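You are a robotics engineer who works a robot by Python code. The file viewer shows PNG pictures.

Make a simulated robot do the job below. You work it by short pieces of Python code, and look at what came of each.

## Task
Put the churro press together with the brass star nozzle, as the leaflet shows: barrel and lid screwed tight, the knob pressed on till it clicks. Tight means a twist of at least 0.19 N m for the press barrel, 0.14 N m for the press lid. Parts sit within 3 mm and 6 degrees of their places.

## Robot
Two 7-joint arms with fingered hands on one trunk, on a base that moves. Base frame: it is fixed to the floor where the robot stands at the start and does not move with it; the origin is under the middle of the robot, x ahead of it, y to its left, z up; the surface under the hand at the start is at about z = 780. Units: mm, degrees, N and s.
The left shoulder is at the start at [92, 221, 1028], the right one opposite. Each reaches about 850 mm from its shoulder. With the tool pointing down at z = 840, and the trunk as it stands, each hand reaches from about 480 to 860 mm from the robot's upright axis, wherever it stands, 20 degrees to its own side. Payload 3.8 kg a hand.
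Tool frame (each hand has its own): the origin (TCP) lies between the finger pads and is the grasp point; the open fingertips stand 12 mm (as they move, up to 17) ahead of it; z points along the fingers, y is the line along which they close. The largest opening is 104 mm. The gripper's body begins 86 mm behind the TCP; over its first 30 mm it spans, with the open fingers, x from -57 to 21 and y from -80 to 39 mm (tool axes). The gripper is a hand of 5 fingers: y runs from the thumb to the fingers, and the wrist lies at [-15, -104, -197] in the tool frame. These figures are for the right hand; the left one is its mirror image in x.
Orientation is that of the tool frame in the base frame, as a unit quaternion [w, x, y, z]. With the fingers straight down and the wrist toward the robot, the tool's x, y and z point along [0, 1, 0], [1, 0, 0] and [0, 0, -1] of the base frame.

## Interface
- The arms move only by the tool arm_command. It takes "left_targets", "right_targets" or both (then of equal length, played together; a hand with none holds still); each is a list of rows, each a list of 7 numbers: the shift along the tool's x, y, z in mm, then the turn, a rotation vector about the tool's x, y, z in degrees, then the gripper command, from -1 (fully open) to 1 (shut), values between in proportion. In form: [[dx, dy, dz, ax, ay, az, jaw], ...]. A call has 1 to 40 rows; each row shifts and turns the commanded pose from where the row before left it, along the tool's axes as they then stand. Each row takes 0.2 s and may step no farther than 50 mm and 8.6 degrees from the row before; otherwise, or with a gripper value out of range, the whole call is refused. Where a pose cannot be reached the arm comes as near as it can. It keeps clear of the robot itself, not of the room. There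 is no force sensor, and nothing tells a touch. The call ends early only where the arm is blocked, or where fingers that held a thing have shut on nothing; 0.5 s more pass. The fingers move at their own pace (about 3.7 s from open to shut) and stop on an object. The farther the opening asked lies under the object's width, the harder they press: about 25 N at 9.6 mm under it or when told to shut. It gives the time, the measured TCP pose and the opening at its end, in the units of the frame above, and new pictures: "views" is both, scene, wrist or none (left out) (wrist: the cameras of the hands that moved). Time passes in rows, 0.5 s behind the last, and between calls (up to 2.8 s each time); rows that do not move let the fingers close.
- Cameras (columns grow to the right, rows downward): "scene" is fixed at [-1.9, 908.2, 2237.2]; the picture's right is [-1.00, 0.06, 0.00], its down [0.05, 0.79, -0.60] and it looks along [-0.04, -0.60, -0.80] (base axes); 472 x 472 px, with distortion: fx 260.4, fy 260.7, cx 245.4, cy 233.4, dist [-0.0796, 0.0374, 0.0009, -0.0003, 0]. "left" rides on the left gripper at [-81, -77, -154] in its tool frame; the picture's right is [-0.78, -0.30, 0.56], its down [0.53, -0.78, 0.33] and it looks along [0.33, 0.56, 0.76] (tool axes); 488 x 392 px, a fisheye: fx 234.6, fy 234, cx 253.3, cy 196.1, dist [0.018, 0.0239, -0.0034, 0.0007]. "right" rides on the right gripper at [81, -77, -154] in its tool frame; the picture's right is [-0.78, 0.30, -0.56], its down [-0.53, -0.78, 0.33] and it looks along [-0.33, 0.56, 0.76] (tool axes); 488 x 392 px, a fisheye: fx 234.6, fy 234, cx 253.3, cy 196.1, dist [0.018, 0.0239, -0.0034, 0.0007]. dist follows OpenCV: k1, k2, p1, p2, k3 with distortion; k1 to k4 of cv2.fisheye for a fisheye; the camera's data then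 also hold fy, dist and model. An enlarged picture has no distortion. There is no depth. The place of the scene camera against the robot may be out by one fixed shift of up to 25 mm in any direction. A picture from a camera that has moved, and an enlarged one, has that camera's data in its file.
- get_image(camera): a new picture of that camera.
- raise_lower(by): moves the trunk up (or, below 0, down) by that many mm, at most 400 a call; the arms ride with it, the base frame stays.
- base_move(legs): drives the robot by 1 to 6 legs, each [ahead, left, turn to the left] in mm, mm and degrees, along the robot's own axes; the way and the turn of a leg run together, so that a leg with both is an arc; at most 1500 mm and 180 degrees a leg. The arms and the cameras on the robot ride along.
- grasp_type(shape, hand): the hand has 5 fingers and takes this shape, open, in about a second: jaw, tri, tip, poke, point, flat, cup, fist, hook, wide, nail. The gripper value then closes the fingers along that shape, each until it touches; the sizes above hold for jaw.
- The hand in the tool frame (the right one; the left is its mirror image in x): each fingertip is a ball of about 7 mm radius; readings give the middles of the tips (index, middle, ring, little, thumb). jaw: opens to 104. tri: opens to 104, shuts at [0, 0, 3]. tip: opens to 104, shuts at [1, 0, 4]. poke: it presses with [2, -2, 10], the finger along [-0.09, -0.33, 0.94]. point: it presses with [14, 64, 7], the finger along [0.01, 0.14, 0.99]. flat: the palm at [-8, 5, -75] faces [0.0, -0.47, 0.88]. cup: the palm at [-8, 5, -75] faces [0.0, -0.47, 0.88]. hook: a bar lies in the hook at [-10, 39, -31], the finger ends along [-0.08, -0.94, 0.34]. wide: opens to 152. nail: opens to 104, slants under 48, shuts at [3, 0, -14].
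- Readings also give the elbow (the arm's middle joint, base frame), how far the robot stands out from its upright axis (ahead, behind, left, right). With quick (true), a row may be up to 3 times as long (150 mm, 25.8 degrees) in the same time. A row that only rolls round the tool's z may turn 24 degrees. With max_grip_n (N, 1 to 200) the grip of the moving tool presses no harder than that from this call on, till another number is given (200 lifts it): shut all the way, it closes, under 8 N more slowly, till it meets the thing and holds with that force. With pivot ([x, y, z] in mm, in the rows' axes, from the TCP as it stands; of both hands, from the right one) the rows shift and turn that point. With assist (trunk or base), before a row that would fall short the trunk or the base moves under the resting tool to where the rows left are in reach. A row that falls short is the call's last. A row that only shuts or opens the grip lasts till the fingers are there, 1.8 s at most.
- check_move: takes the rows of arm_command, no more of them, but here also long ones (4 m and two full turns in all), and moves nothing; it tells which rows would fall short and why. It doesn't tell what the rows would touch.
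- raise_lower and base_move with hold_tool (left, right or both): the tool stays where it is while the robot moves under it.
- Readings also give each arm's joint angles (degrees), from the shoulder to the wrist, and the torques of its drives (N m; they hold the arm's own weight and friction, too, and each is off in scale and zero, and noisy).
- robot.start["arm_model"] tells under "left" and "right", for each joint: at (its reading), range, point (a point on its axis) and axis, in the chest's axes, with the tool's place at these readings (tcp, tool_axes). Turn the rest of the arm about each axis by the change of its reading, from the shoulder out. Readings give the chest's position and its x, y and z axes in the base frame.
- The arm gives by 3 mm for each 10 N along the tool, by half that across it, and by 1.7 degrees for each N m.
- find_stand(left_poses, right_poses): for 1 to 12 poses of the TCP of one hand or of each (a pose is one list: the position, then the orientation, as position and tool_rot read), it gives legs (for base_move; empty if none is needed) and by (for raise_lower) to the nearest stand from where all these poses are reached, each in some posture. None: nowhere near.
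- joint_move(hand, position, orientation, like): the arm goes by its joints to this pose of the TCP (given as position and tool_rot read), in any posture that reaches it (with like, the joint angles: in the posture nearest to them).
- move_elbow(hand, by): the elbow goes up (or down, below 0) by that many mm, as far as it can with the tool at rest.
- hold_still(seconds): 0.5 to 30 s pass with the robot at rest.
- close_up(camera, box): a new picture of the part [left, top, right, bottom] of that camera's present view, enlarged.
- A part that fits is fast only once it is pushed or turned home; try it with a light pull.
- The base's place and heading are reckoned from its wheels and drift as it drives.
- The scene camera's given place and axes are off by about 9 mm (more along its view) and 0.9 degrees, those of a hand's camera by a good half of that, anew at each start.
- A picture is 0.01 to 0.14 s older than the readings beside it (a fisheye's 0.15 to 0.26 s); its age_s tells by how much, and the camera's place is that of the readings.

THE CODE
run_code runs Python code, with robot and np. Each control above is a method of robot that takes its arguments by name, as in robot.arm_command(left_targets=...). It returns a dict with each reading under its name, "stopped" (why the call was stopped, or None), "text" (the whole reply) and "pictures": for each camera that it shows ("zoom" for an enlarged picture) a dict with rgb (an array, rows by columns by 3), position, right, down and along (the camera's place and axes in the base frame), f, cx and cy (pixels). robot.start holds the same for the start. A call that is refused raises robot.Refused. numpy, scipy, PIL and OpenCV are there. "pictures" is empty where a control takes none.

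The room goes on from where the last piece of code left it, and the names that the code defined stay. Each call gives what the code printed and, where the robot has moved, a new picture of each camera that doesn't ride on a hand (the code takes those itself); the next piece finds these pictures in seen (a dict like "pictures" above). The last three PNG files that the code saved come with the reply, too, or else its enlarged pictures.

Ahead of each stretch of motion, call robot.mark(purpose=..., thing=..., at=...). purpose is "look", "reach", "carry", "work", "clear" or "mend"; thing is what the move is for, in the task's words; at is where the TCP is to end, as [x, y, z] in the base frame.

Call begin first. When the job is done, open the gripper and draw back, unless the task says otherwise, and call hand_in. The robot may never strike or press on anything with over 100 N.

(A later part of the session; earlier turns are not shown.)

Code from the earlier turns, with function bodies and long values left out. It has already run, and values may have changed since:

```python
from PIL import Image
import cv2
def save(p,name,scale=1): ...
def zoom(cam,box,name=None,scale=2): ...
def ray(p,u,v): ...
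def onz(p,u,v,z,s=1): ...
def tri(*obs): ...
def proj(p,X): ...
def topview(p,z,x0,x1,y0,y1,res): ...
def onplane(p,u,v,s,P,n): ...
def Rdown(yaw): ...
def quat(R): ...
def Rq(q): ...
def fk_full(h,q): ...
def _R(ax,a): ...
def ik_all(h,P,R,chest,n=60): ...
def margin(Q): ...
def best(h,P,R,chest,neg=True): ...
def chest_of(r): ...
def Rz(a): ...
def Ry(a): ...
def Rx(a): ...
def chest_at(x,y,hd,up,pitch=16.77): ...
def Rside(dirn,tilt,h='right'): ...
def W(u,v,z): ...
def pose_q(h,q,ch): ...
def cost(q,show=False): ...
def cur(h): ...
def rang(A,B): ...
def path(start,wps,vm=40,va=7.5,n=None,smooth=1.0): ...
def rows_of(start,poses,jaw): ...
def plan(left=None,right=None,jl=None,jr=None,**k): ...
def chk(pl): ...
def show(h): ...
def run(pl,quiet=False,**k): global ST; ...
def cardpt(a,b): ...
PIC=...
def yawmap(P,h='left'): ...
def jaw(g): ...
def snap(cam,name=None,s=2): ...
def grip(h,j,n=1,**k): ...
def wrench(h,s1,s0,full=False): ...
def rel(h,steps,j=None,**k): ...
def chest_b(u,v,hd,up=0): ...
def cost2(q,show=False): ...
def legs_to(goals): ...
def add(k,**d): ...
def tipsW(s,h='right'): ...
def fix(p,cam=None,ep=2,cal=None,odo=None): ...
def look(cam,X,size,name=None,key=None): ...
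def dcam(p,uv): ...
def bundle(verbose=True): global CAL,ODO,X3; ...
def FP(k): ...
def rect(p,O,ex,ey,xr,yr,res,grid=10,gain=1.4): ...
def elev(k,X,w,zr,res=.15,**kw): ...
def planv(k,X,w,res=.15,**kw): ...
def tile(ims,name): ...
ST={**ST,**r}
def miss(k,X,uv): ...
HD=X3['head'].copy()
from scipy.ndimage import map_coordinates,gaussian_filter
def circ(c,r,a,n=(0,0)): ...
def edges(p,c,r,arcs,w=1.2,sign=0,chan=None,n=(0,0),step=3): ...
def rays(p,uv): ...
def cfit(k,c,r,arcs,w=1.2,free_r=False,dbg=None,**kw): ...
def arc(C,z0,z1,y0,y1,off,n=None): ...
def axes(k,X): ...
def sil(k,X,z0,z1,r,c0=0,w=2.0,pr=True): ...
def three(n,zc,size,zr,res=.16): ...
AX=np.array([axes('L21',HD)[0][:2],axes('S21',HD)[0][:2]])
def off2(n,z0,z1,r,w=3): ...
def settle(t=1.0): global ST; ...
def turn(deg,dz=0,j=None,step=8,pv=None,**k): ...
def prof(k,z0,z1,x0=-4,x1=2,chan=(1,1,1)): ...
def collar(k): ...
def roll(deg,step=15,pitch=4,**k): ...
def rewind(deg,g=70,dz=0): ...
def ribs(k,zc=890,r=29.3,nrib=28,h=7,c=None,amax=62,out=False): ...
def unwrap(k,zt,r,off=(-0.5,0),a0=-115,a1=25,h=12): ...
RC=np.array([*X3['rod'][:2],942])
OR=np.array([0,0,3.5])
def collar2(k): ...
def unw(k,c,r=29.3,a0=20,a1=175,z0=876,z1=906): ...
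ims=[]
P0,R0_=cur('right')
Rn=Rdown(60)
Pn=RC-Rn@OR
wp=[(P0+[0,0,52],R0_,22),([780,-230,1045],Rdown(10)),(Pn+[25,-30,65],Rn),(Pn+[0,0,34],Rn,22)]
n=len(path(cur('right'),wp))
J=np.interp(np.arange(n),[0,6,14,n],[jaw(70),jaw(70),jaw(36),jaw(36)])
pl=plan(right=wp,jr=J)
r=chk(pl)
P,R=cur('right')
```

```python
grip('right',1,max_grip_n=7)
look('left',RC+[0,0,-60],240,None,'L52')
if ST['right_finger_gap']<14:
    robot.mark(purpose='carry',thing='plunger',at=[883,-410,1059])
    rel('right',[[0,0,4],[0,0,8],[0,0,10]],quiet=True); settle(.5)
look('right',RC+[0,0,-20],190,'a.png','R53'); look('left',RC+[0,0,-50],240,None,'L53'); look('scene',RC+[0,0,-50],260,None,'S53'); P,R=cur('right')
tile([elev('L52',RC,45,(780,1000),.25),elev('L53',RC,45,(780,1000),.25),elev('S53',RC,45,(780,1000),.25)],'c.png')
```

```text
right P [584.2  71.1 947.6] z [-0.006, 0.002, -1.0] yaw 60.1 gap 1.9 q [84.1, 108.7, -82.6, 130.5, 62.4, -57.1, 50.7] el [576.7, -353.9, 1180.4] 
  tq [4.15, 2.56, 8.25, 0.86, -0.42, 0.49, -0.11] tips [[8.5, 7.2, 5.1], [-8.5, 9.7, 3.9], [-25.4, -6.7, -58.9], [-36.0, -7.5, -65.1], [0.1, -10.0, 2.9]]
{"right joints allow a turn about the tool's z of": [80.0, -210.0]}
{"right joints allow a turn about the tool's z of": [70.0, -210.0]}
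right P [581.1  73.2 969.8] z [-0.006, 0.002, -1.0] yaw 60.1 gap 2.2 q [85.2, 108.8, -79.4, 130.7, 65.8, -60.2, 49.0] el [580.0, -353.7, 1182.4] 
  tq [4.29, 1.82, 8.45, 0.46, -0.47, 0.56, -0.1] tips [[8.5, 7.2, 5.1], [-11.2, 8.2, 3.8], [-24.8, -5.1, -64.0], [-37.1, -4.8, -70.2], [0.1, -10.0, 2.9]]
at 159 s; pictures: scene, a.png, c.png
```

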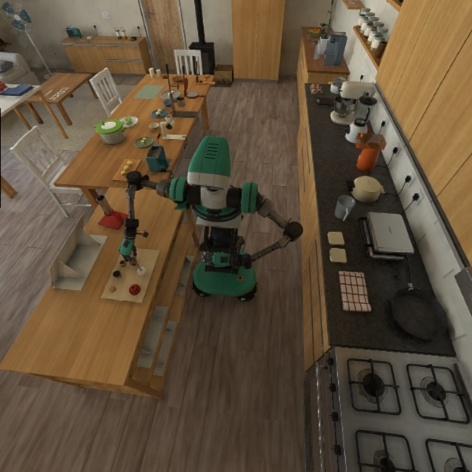

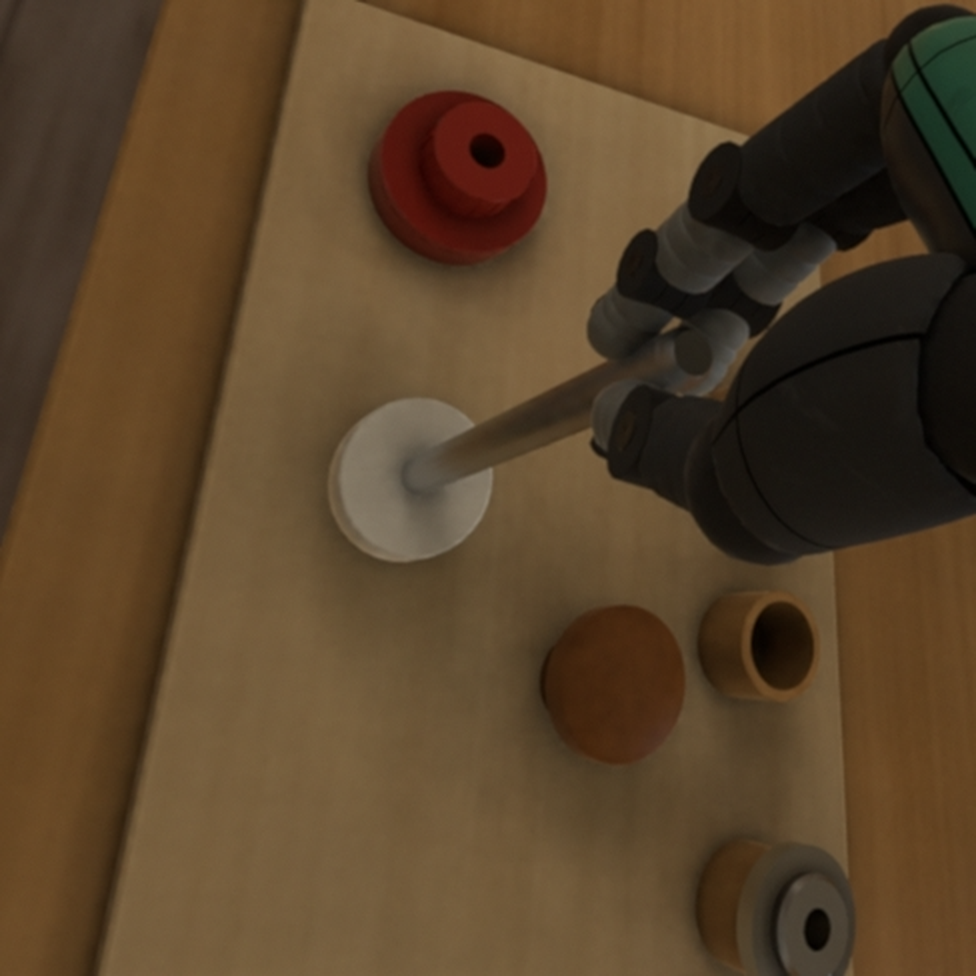

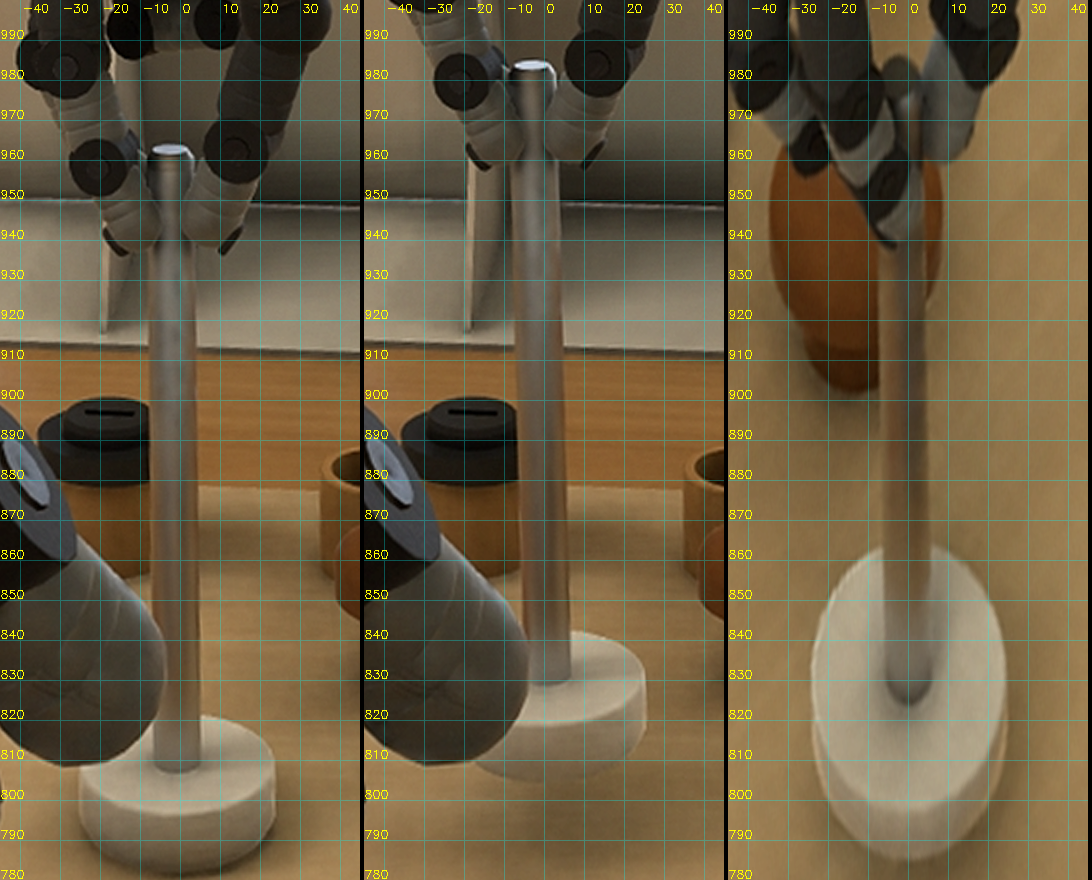

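```python
P0,R0_=cur('right'); HA=np.array([883,-409.5,0]); ok=False
for ys in (25,10,-5):
    Rs=Rdown(ys); Ps=HA+[0,0,1177]
    wp=[(P0+[25,-35,70],Rz(-4)@R0_,30),([790,-260,1175],Rdown(ys+8)),(Ps+[0,0,12],Rs,28),(Ps,Rs,12)]
    pl=plan(right=wp,vm=35); r=chk(pl)
    if 'every row' in r['text']: ok=True; break
def ax3(n,zc,size,zr,res):
    look('right',HD+[0,0,zc],size*.8,'a.png','R%d'%n); look('left',HD+[0,0,zc],size,None,'L%d'%n); look('scene',HD+[0,0,zc],size*1.1,None,'S%d'%n)
    tile([elev('L%d'%n,HD,50,zr,res),elev('S%d'%n,HD,50,zr,res)],'c.png')
if ok:
    run(pl,quiet=True); settle(.7); ax3(54,200,250,(980,1210),.22)
```

```text
{'right_targets': 23} every row is in reach
{"right joints allow a turn about the tool's z of": [120.0, -20.0]}
right P [ 884.1 -410.9 1180.4] z [0.0, 0.0, -1.0] yaw 24.9 gap 0.8 q [89.6, 128.6, -46.0, 54.5, 83.9, -89.0, -20.3] el [517.5, -443.8, 1209.1] 
  tq [-6.27, 2.2, 6.54, 3.41, 0.36, 0.76, -0.11] tips [[9.2, 5.8, 5.2], [-7.9, 9.6, 4.2], [-24.8, -5.1, -64.0], [-37.1, -4.8, -70.2], [0.8, -10.3, 3.2]]
at 165 s; pictures: scene, a.png, c.png
```

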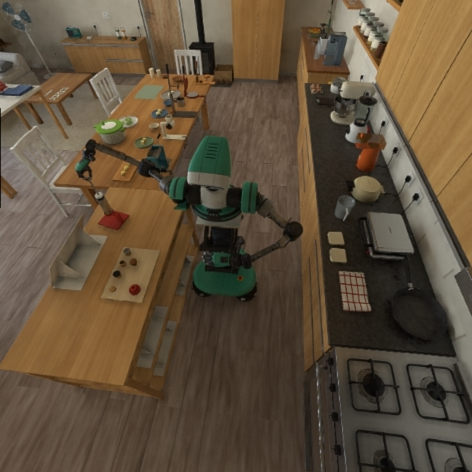

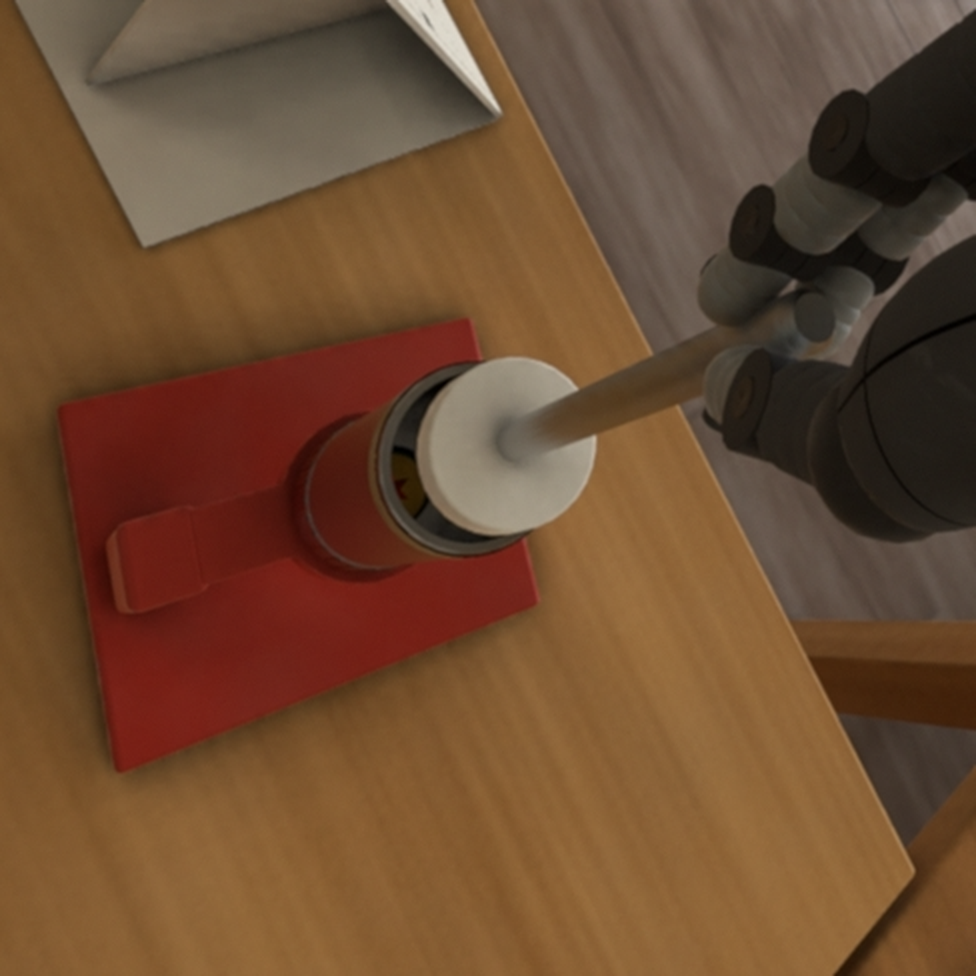

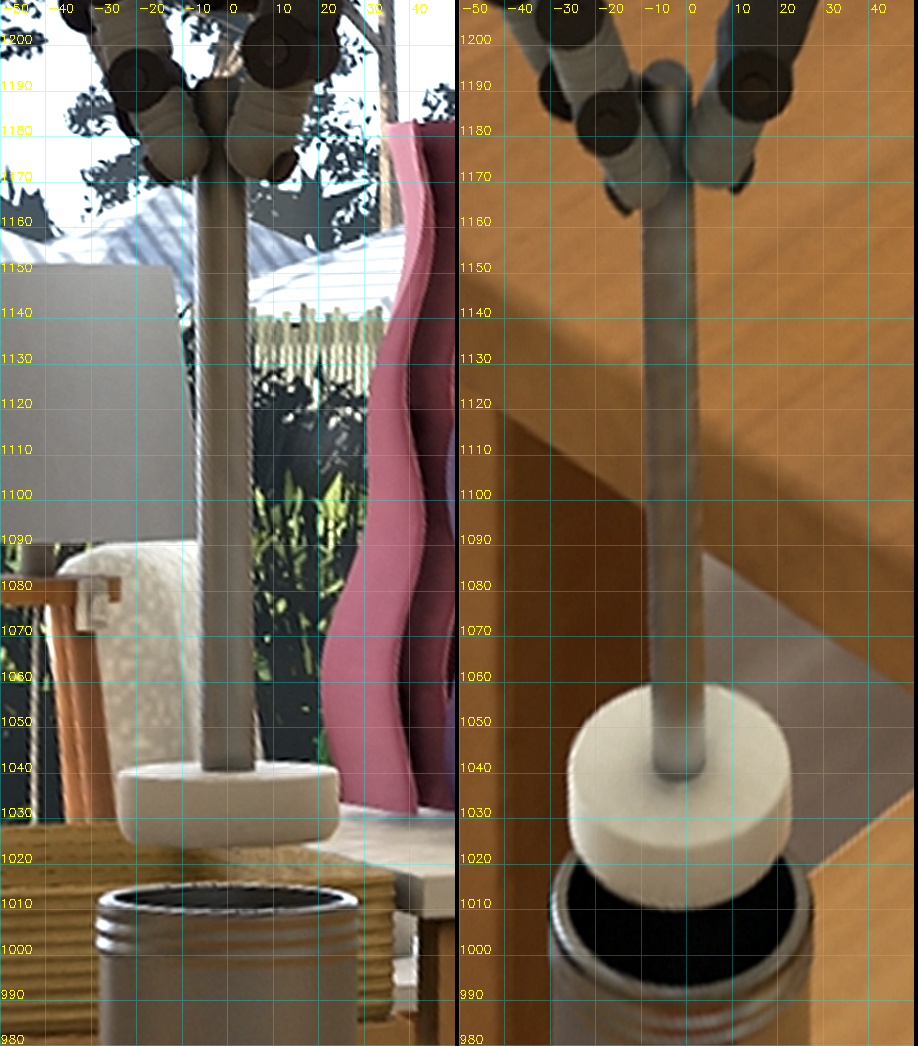

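```python
def off3(n,z0,z1,r,w=3,zb=(975,996)):
    l0=sil('L%d'%n,HD,*zb,28.5,0,2.5); s0=sil('S%d'%n,HD,*zb,28.5,-1,2)
    d=[sil('L%d'%n,HD,z0,z1,r,l0,w)-l0,sil('S%d'%n,HD,z0,z1,r,s0,w)-s0]; o=np.linalg.solve(AX,d); print('offsets',np.array(d),'xy',o); return o
ax3(55,135,130,(975,1065),.11); off3(55,1029,1038,24.4)
tile([planv('R55',[*HD[:2],1012],36,.1),planv('R55',[*HD[:2],1040],36,.1)],'b.png')
```

```text
L55 975 996 centre 0.06 r 28.43
  S55 975 996 centre -1.18 r 28.43
  L55 1029 1038 centre -0.13 r 24.59
  S55 1029 1038 centre -1.46 r 24.55
offsets [-0.2  -0.27] xy [0.28 0.06]
at 165 s; pictures: a.png, c.png, b.png
```

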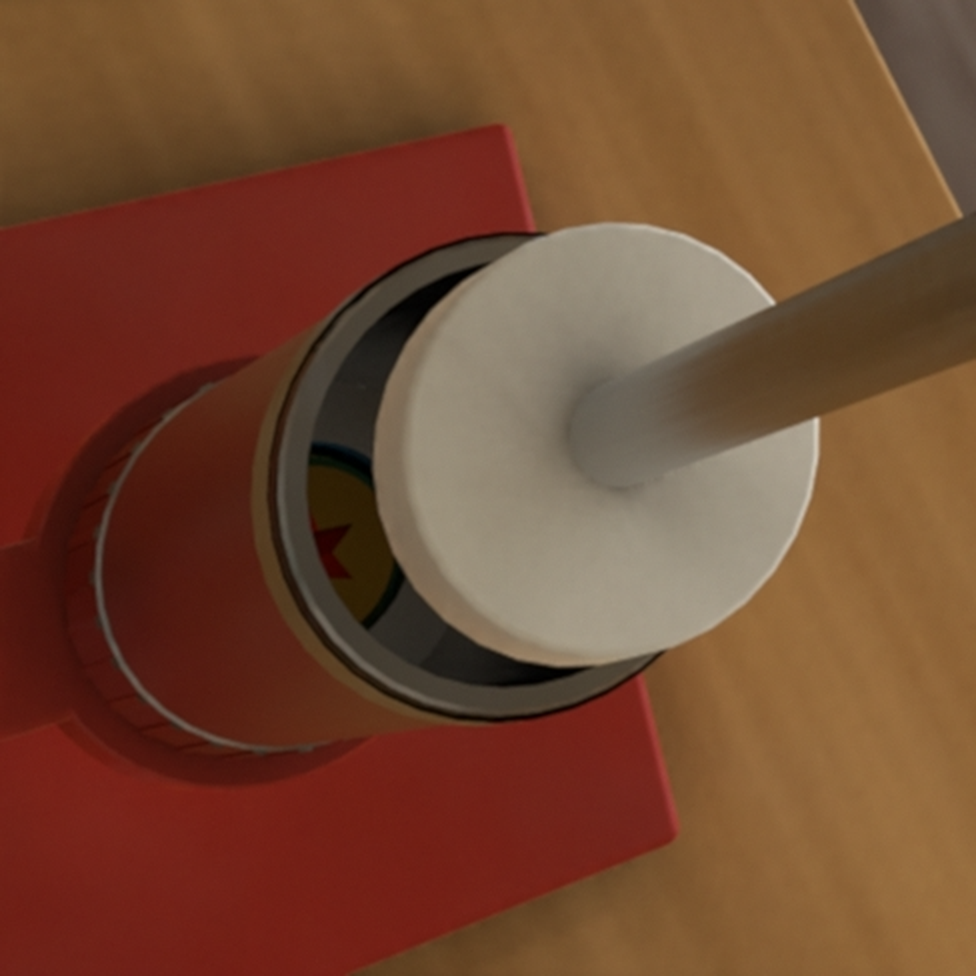

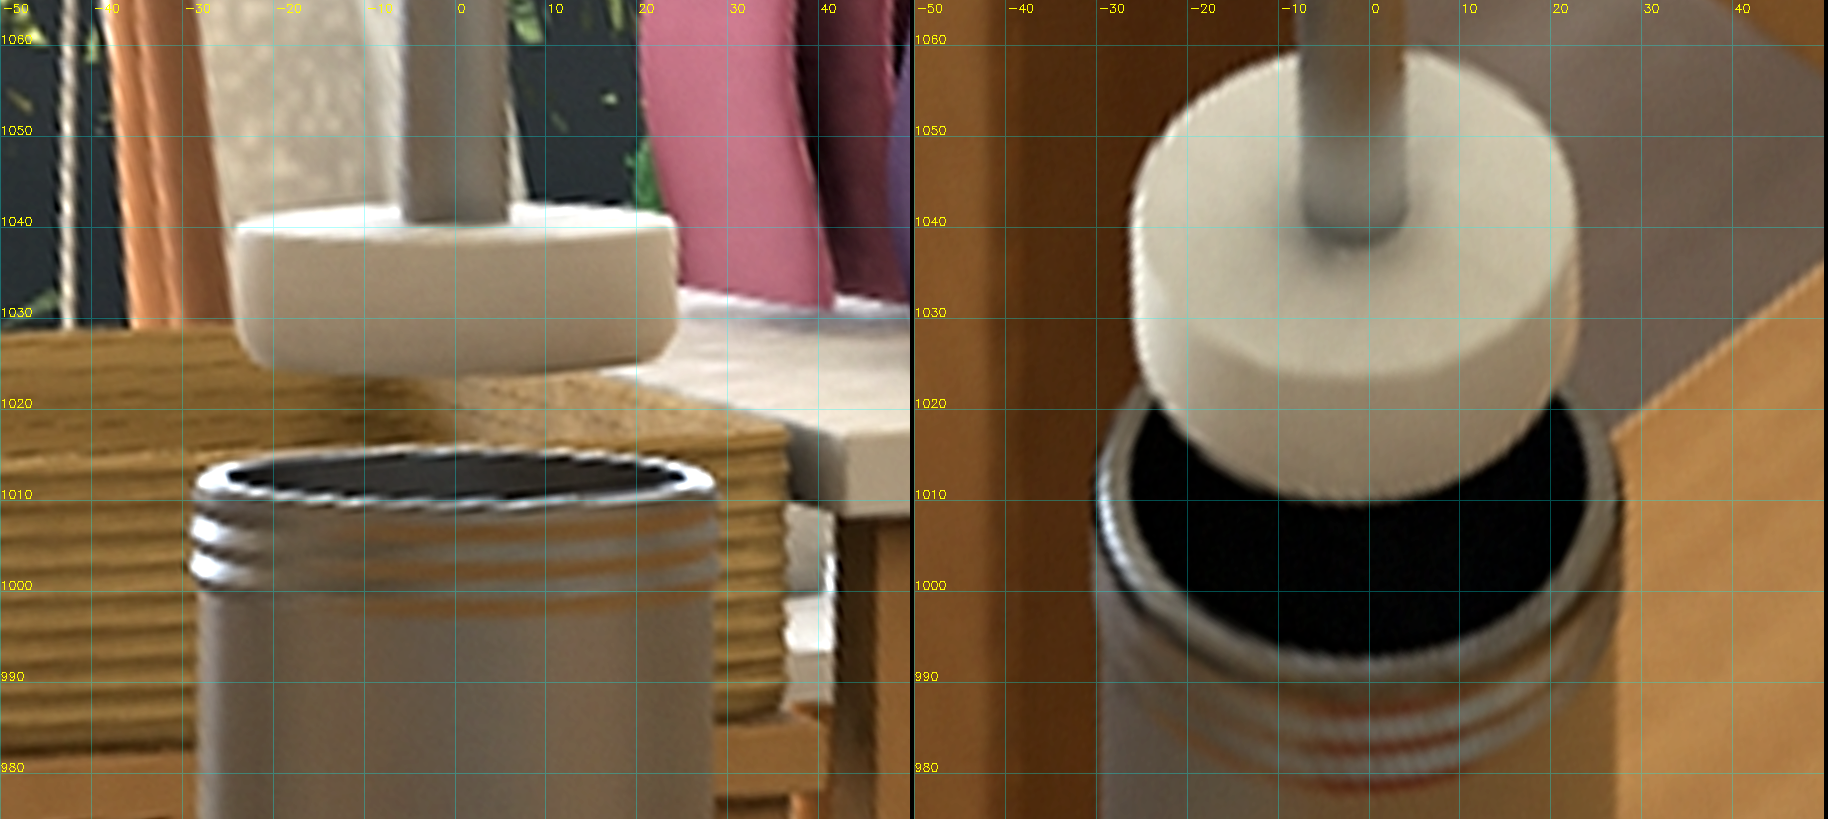

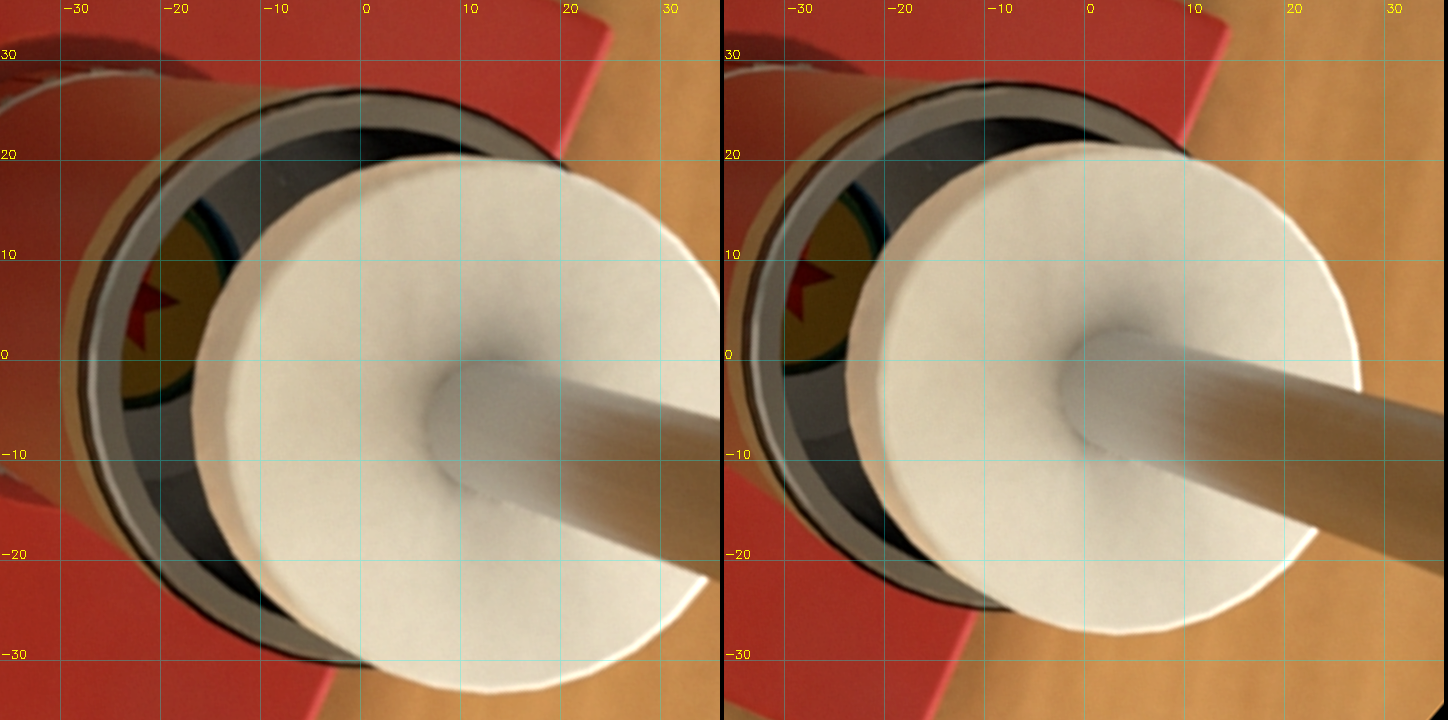

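```python
REF=ST
rel('right',[[-1.1,0.6,-4],[0,0,-6],[0,0,-5],[0,0,-5],[0,0,-5]],quiet=True); settle(.5); print('F',wrench('right',ST,REF))
ax3(56,190,250,(980,1200),.22)
```

```text
{"right joints allow a turn about the tool's z of": [130.0, -30.0]}
right P [ 882.1 -410.1 1154.1] z [0.0, 0.0, -1.0] yaw 24.9 gap 0.8 q [95.4, 130.5, -51.6, 59.1, 83.2, -87.3, -19.3] el [507.3, -451.5, 1190.9] 
  tq [-6.88, 0.04, 6.98, 3.32, 0.32, 0.73, -0.11] tips [[9.2, 5.8, 5.2], [-7.9, 9.6, 4.2], [-24.8, -5.1, -64.0], [-37.1, -4.8, -70.2], [0.8, -10.3, 3.2]]
F [ 0.4   0.47 -0.67]
at 167 s; pictures: scene, a.png, c.png
```

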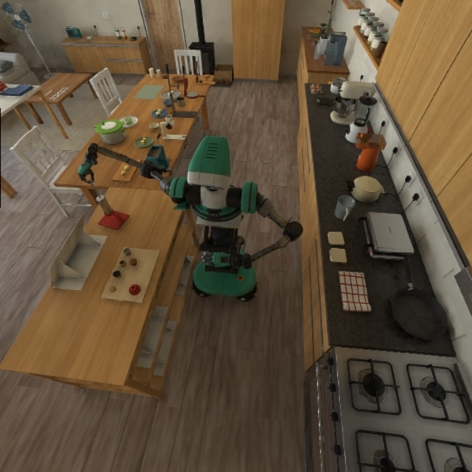

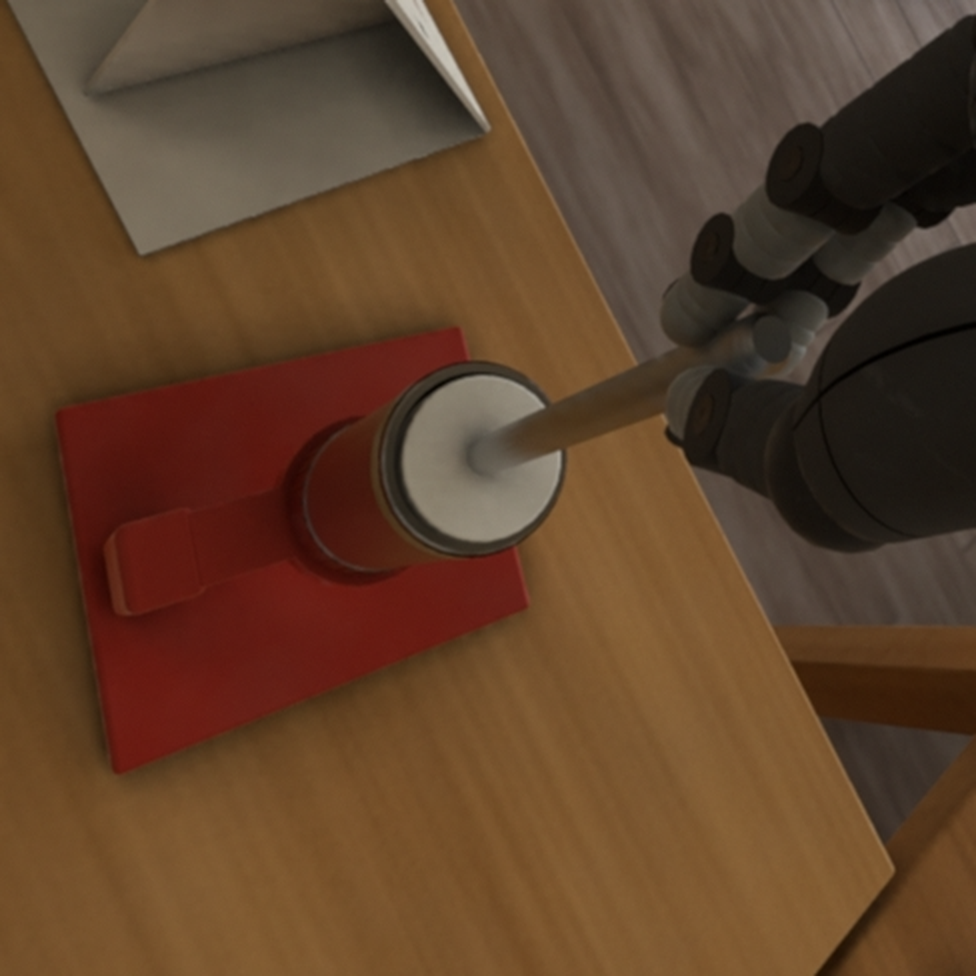

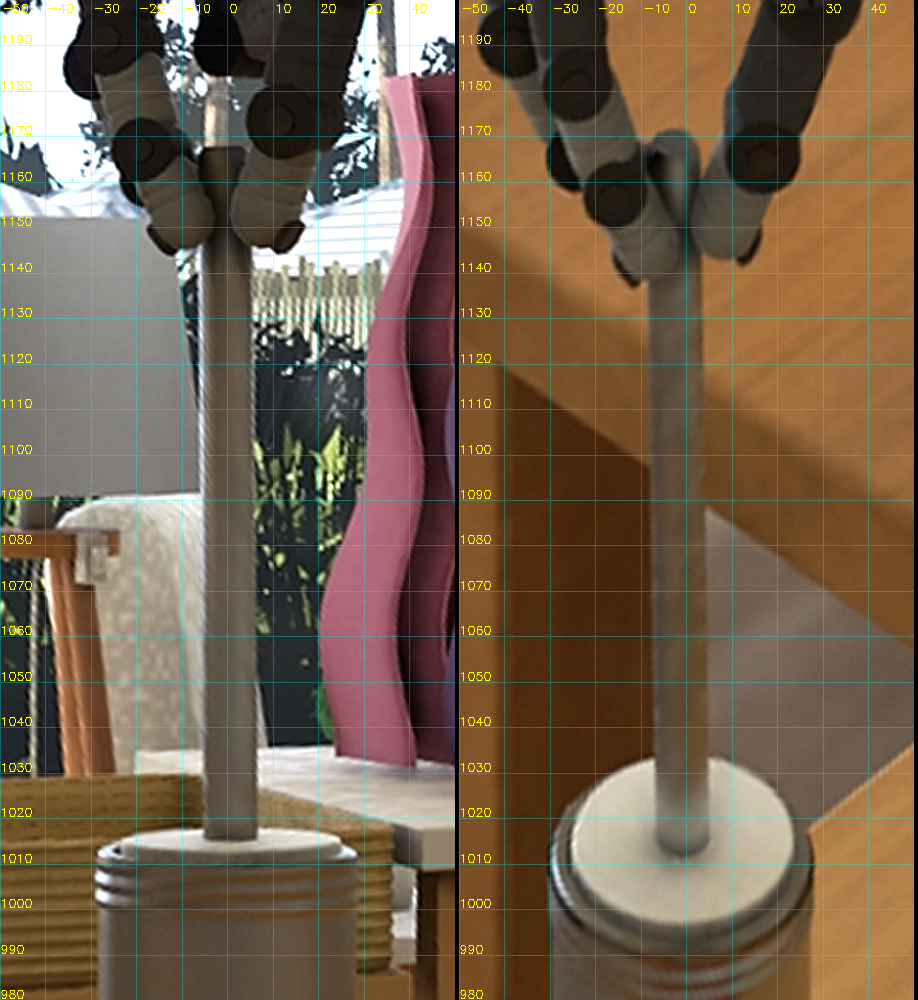

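```python
rel('right',[[-.5,.2,-8],[-.5,.2,-15],[-.5,.2,-18],[0,0,-18],[0,0,-16],[0,0,-10],[0,0,-5],[0,0,-4]],quiet=True); settle(.5); print('F',wrench('right',ST,REF))
ax3(57,150,170,(980,1110),.15)
```

```text
{"right joints allow a turn about the tool's z of": [140.0, -40.0]}
right P [ 881.5 -410.3 1062. ] z [0.0, 0.0, -1.0] yaw 24.9 gap 0.8 q [109.4, 136.6, -68.3, 69.0, 81.1, -79.2, -18.4] el [489.1, -464.6, 1133.8] 
  tq [-7.01, -3.78, 7.4, 3.39, 0.3, 0.7, -0.12] tips [[9.2, 5.8, 5.2], [-7.9, 9.6, 4.2], [-24.8, -5.1, -64.0], [-37.1, -4.8, -70.2], [0.8, -10.3, 3.2]]
F [0.4  0.89 0.2 ]
at 169 s; pictures: scene, a.png, c.png
```

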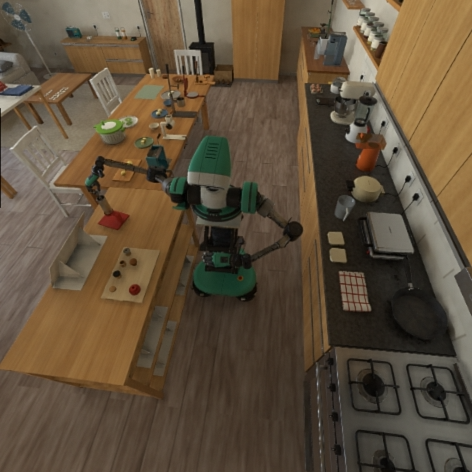

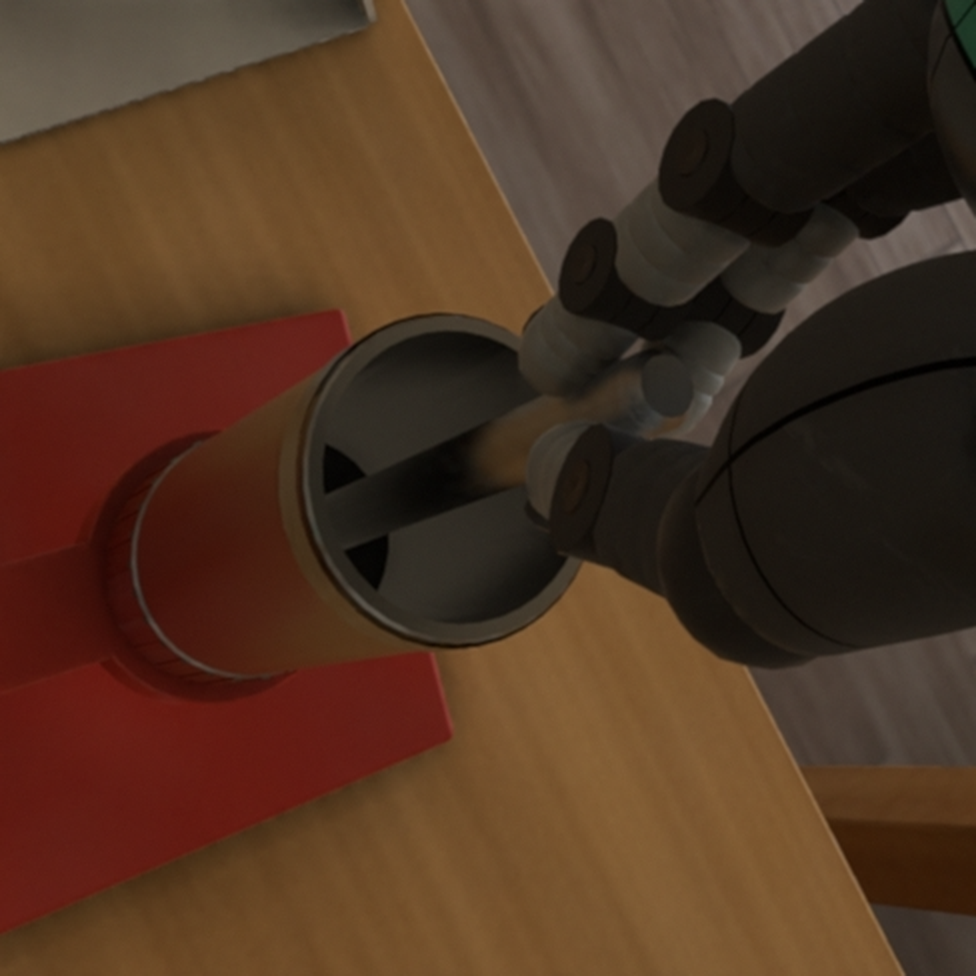

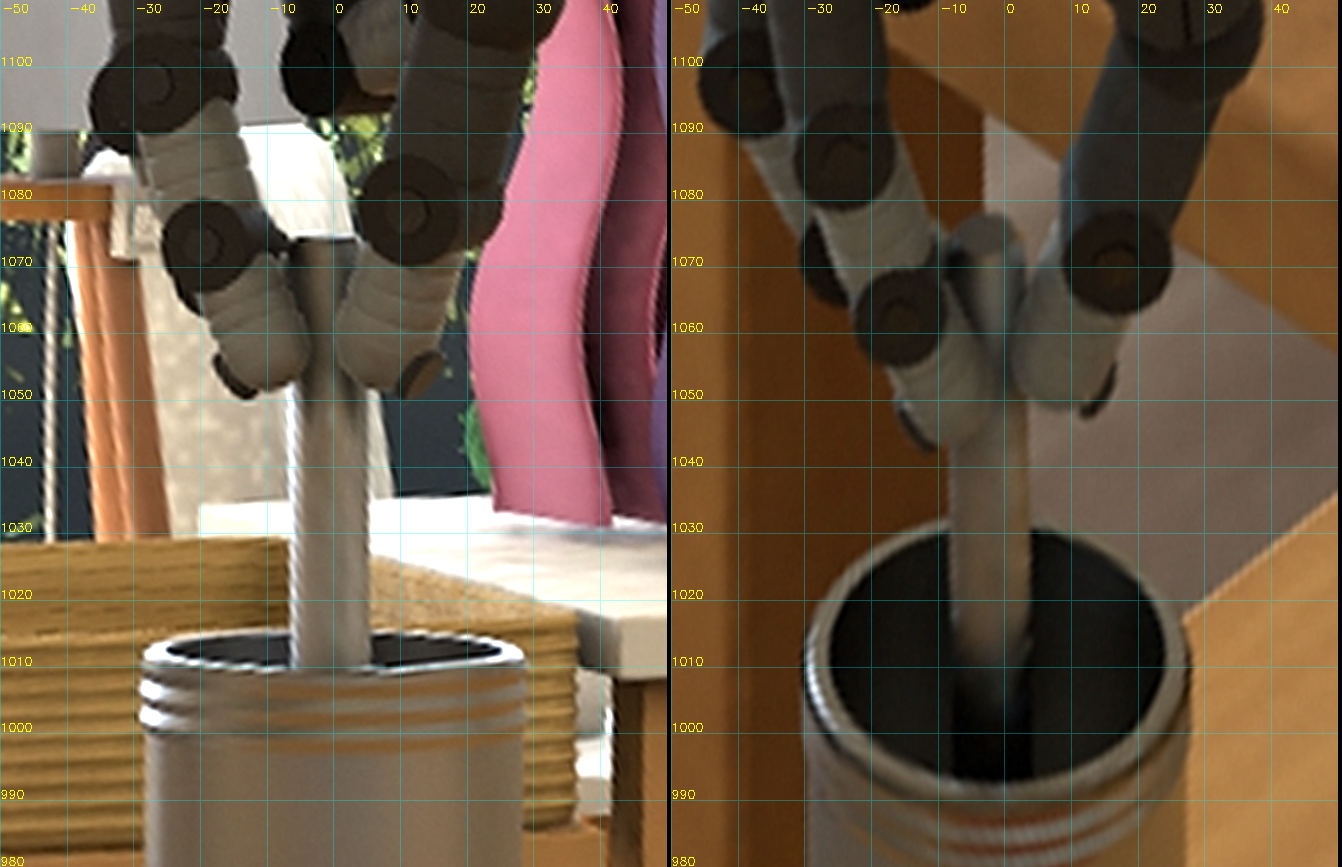

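```python
REF=ST
rel('right',[[0,0,-2],[0,0,-1.5]],quiet=True); settle(.5); print('F',wrench('right',ST,REF))
ax3(58,150,170,(980,1110),.15)
```

```text
{"right joints allow a turn about the tool's z of": [140.0, -40.0]}
right P [ 880.5 -409.2 1061. ] z [0.001, 0.002, -1.0] yaw 25.0 gap 0.8 q [109.7, 136.9, -68.5, 69.5, 81.1, -79.0, -18.3] el [489.7, -464.6, 1131.9] 
  tq [-6.5, -3.47, 5.3, 3.11, 0.22, 0.17, -0.16] tips [[9.6, 5.5, 4.0], [-8.6, 8.4, 3.6], [-24.8, -5.1, -64.0], [-37.1, -4.8, -70.2], [0.8, -10.3, 3.2]]
F [-0.14  0.76 -5.36]
at 170 s; pictures: scene, a.png, c.png
```

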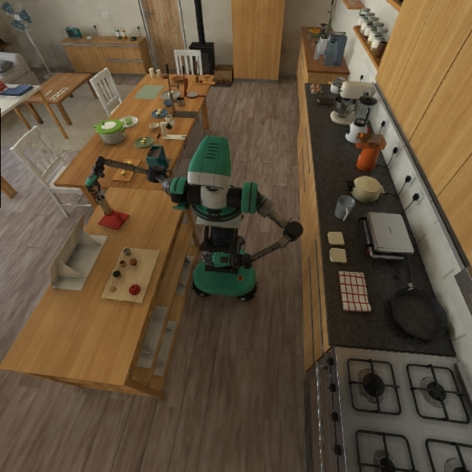

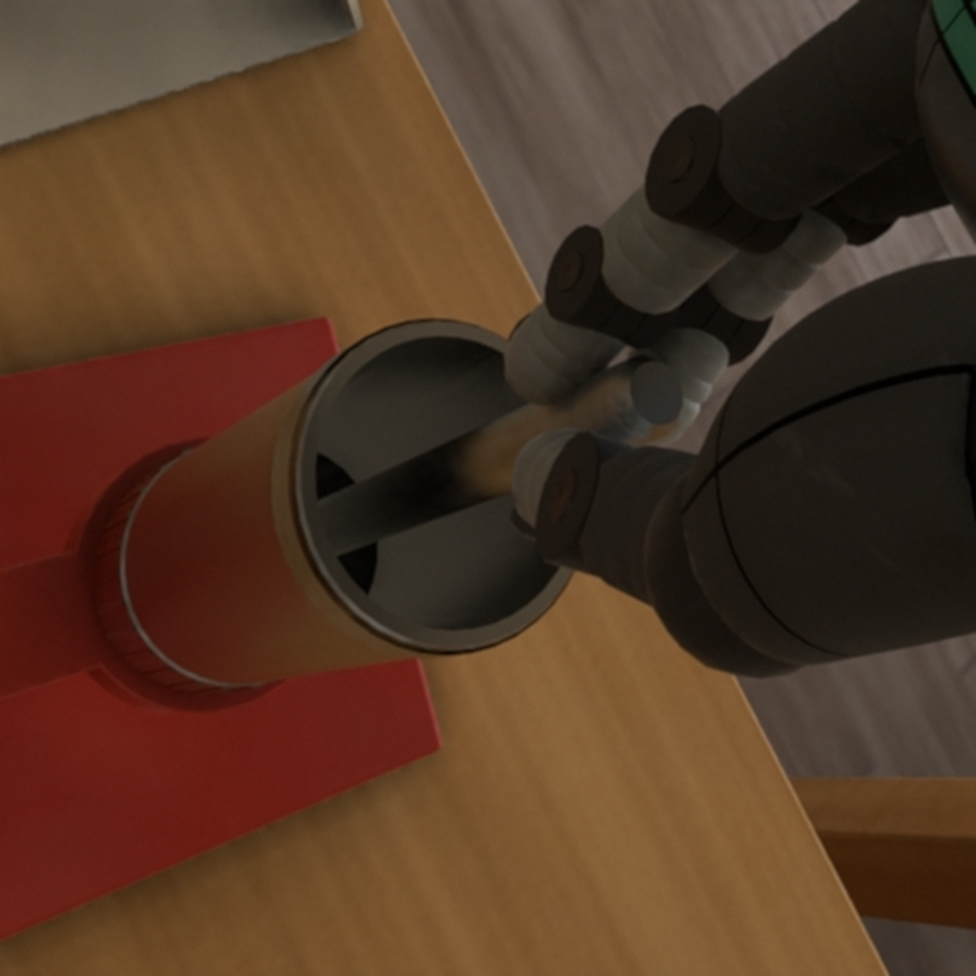

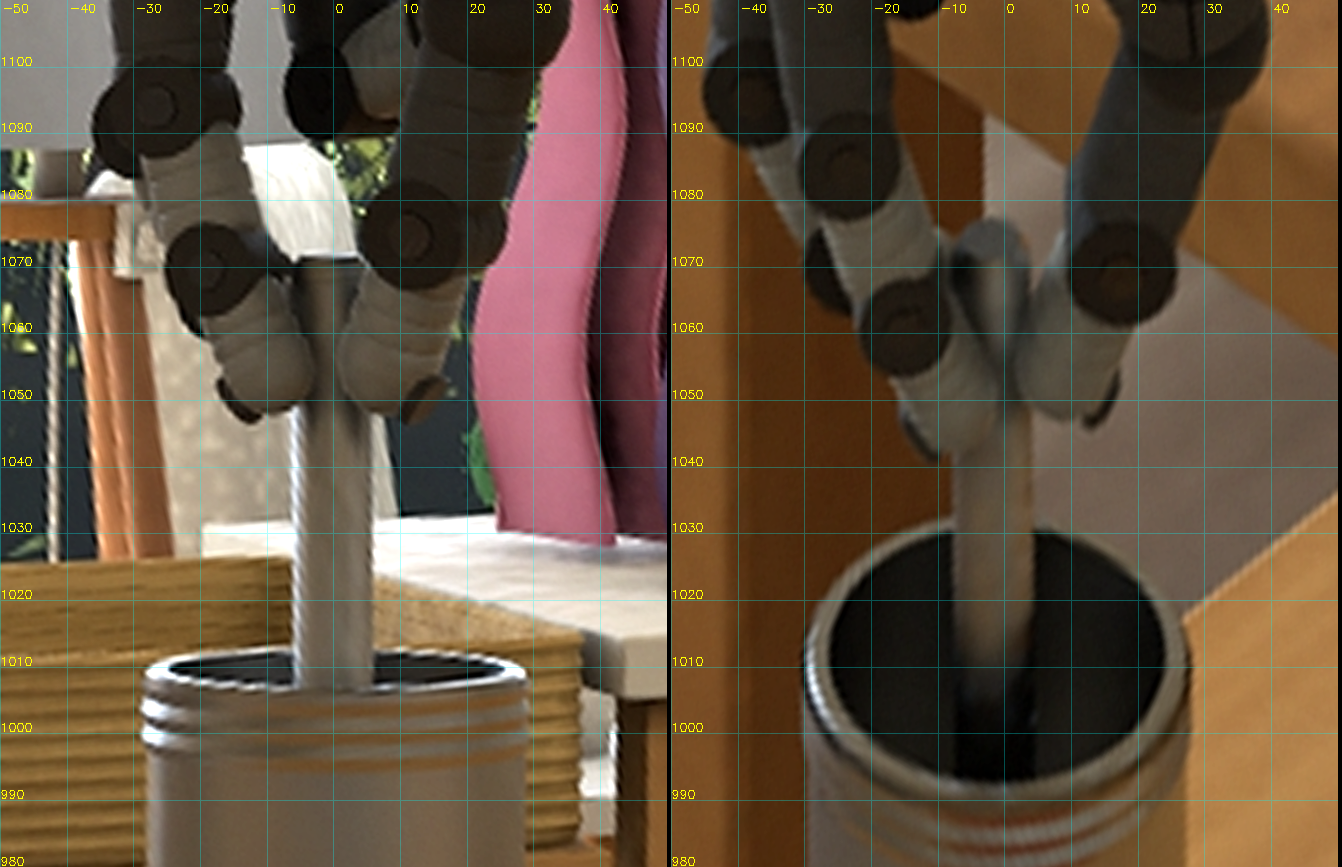

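```python
robot.mark(purpose='clear',thing='plunger',at=(cur('right')[0]+[0,0,40]).round().tolist())
run({'right_targets':[[0,0,0,0,0,0,jaw(30)]]})
P0,R0_=cur('right'); LC=np.array([*X3['lid'][:2],820]); OL=np.array([-0.6,0.1,3.5]); Rn=Rdown(55); Pn=LC-Rn@OL
wp=[(P0+[0,0,42],R0_,22),([790,-250,1080],Rdown(30)),(Pn+[15,-40,100],Rn),(Pn+[0,0,26],Rn,25)]
n=len(path(cur('right'),wp)); J=np.interp(np.arange(n),[0,6,n],[jaw(36),jaw(56),jaw(56)])
pl=plan(right=wp,jr=J); r=chk(pl)
if 'every row' in r['text'] and ST['right_finger_gap']>24:
    robot.mark(purpose='reach',thing='press lid',at=Pn.round().tolist())
    run(pl,quiet=True); settle(.5); print(Pn+[0,0,26])
    look('right',LC+[0,0,5],140,'a.png','R59'); look('scene',LC+[0,0,20],190,'b.png','S59'); look('left',HD+[0,0,150],170,None,'L59'); look('scene',HD+[0,0,150],190,None,'S59b'); P,R=cur('right')
    tile([planv('R59',[*P[:2],828],36,.11),elev('L59',HD,36,(985,1085),.15),elev('S59b',HD,36,(985,1085),.15)],'c.png')
```

```text
right P [ 882.4 -408.6 1057.2] z [-0.003, -0.001, -1.0] yaw 24.9 gap 27.7 q [109.9, 137.0, -68.9, 69.5, 81.0, -78.9, -18.3] el [486.4, -465.3, 1133.0] 
  tq [-7.12, -3.69, 7.56, 3.44, 0.29, 0.67, -0.12] tips [[8.9, 22.6, 3.7], [-9.7, 22.1, 4.5], [-24.3, -7.0, -55.6], [-37.8, -7.6, -62.4], [0.4, -24.0, 2.7]]
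{"right joints allow a turn about the tool's z of": [140.0, -40.0]}
{'right_targets': 23} every row is in reach
{"right joints allow a turn about the tool's z of": [160.0, -140.0]}
right P [610.9 180.4 847.5] z [0.004, -0.001, -1.0] yaw 55.1 gap 54.7 q [96.5, 81.6, -109.0, 104.7, 49.1, -50.3, 66.0] el [603.4, -224.3, 1152.7] 
  tq [10.0, 0.47, 8.69, 1.2, -0.44, 0.29, -0.12] tips [[9.4, 33.9, 3.3], [-7.7, 34.8, 3.7], [-25.4, -7.7, -55.0], [-36.0, -9.3, -62.0], [-0.5, -36.0, 2.7]]
[612.86 183.8  849.5 ]
at 178 s; pictures: scene, a.png, b.png, c.png
```

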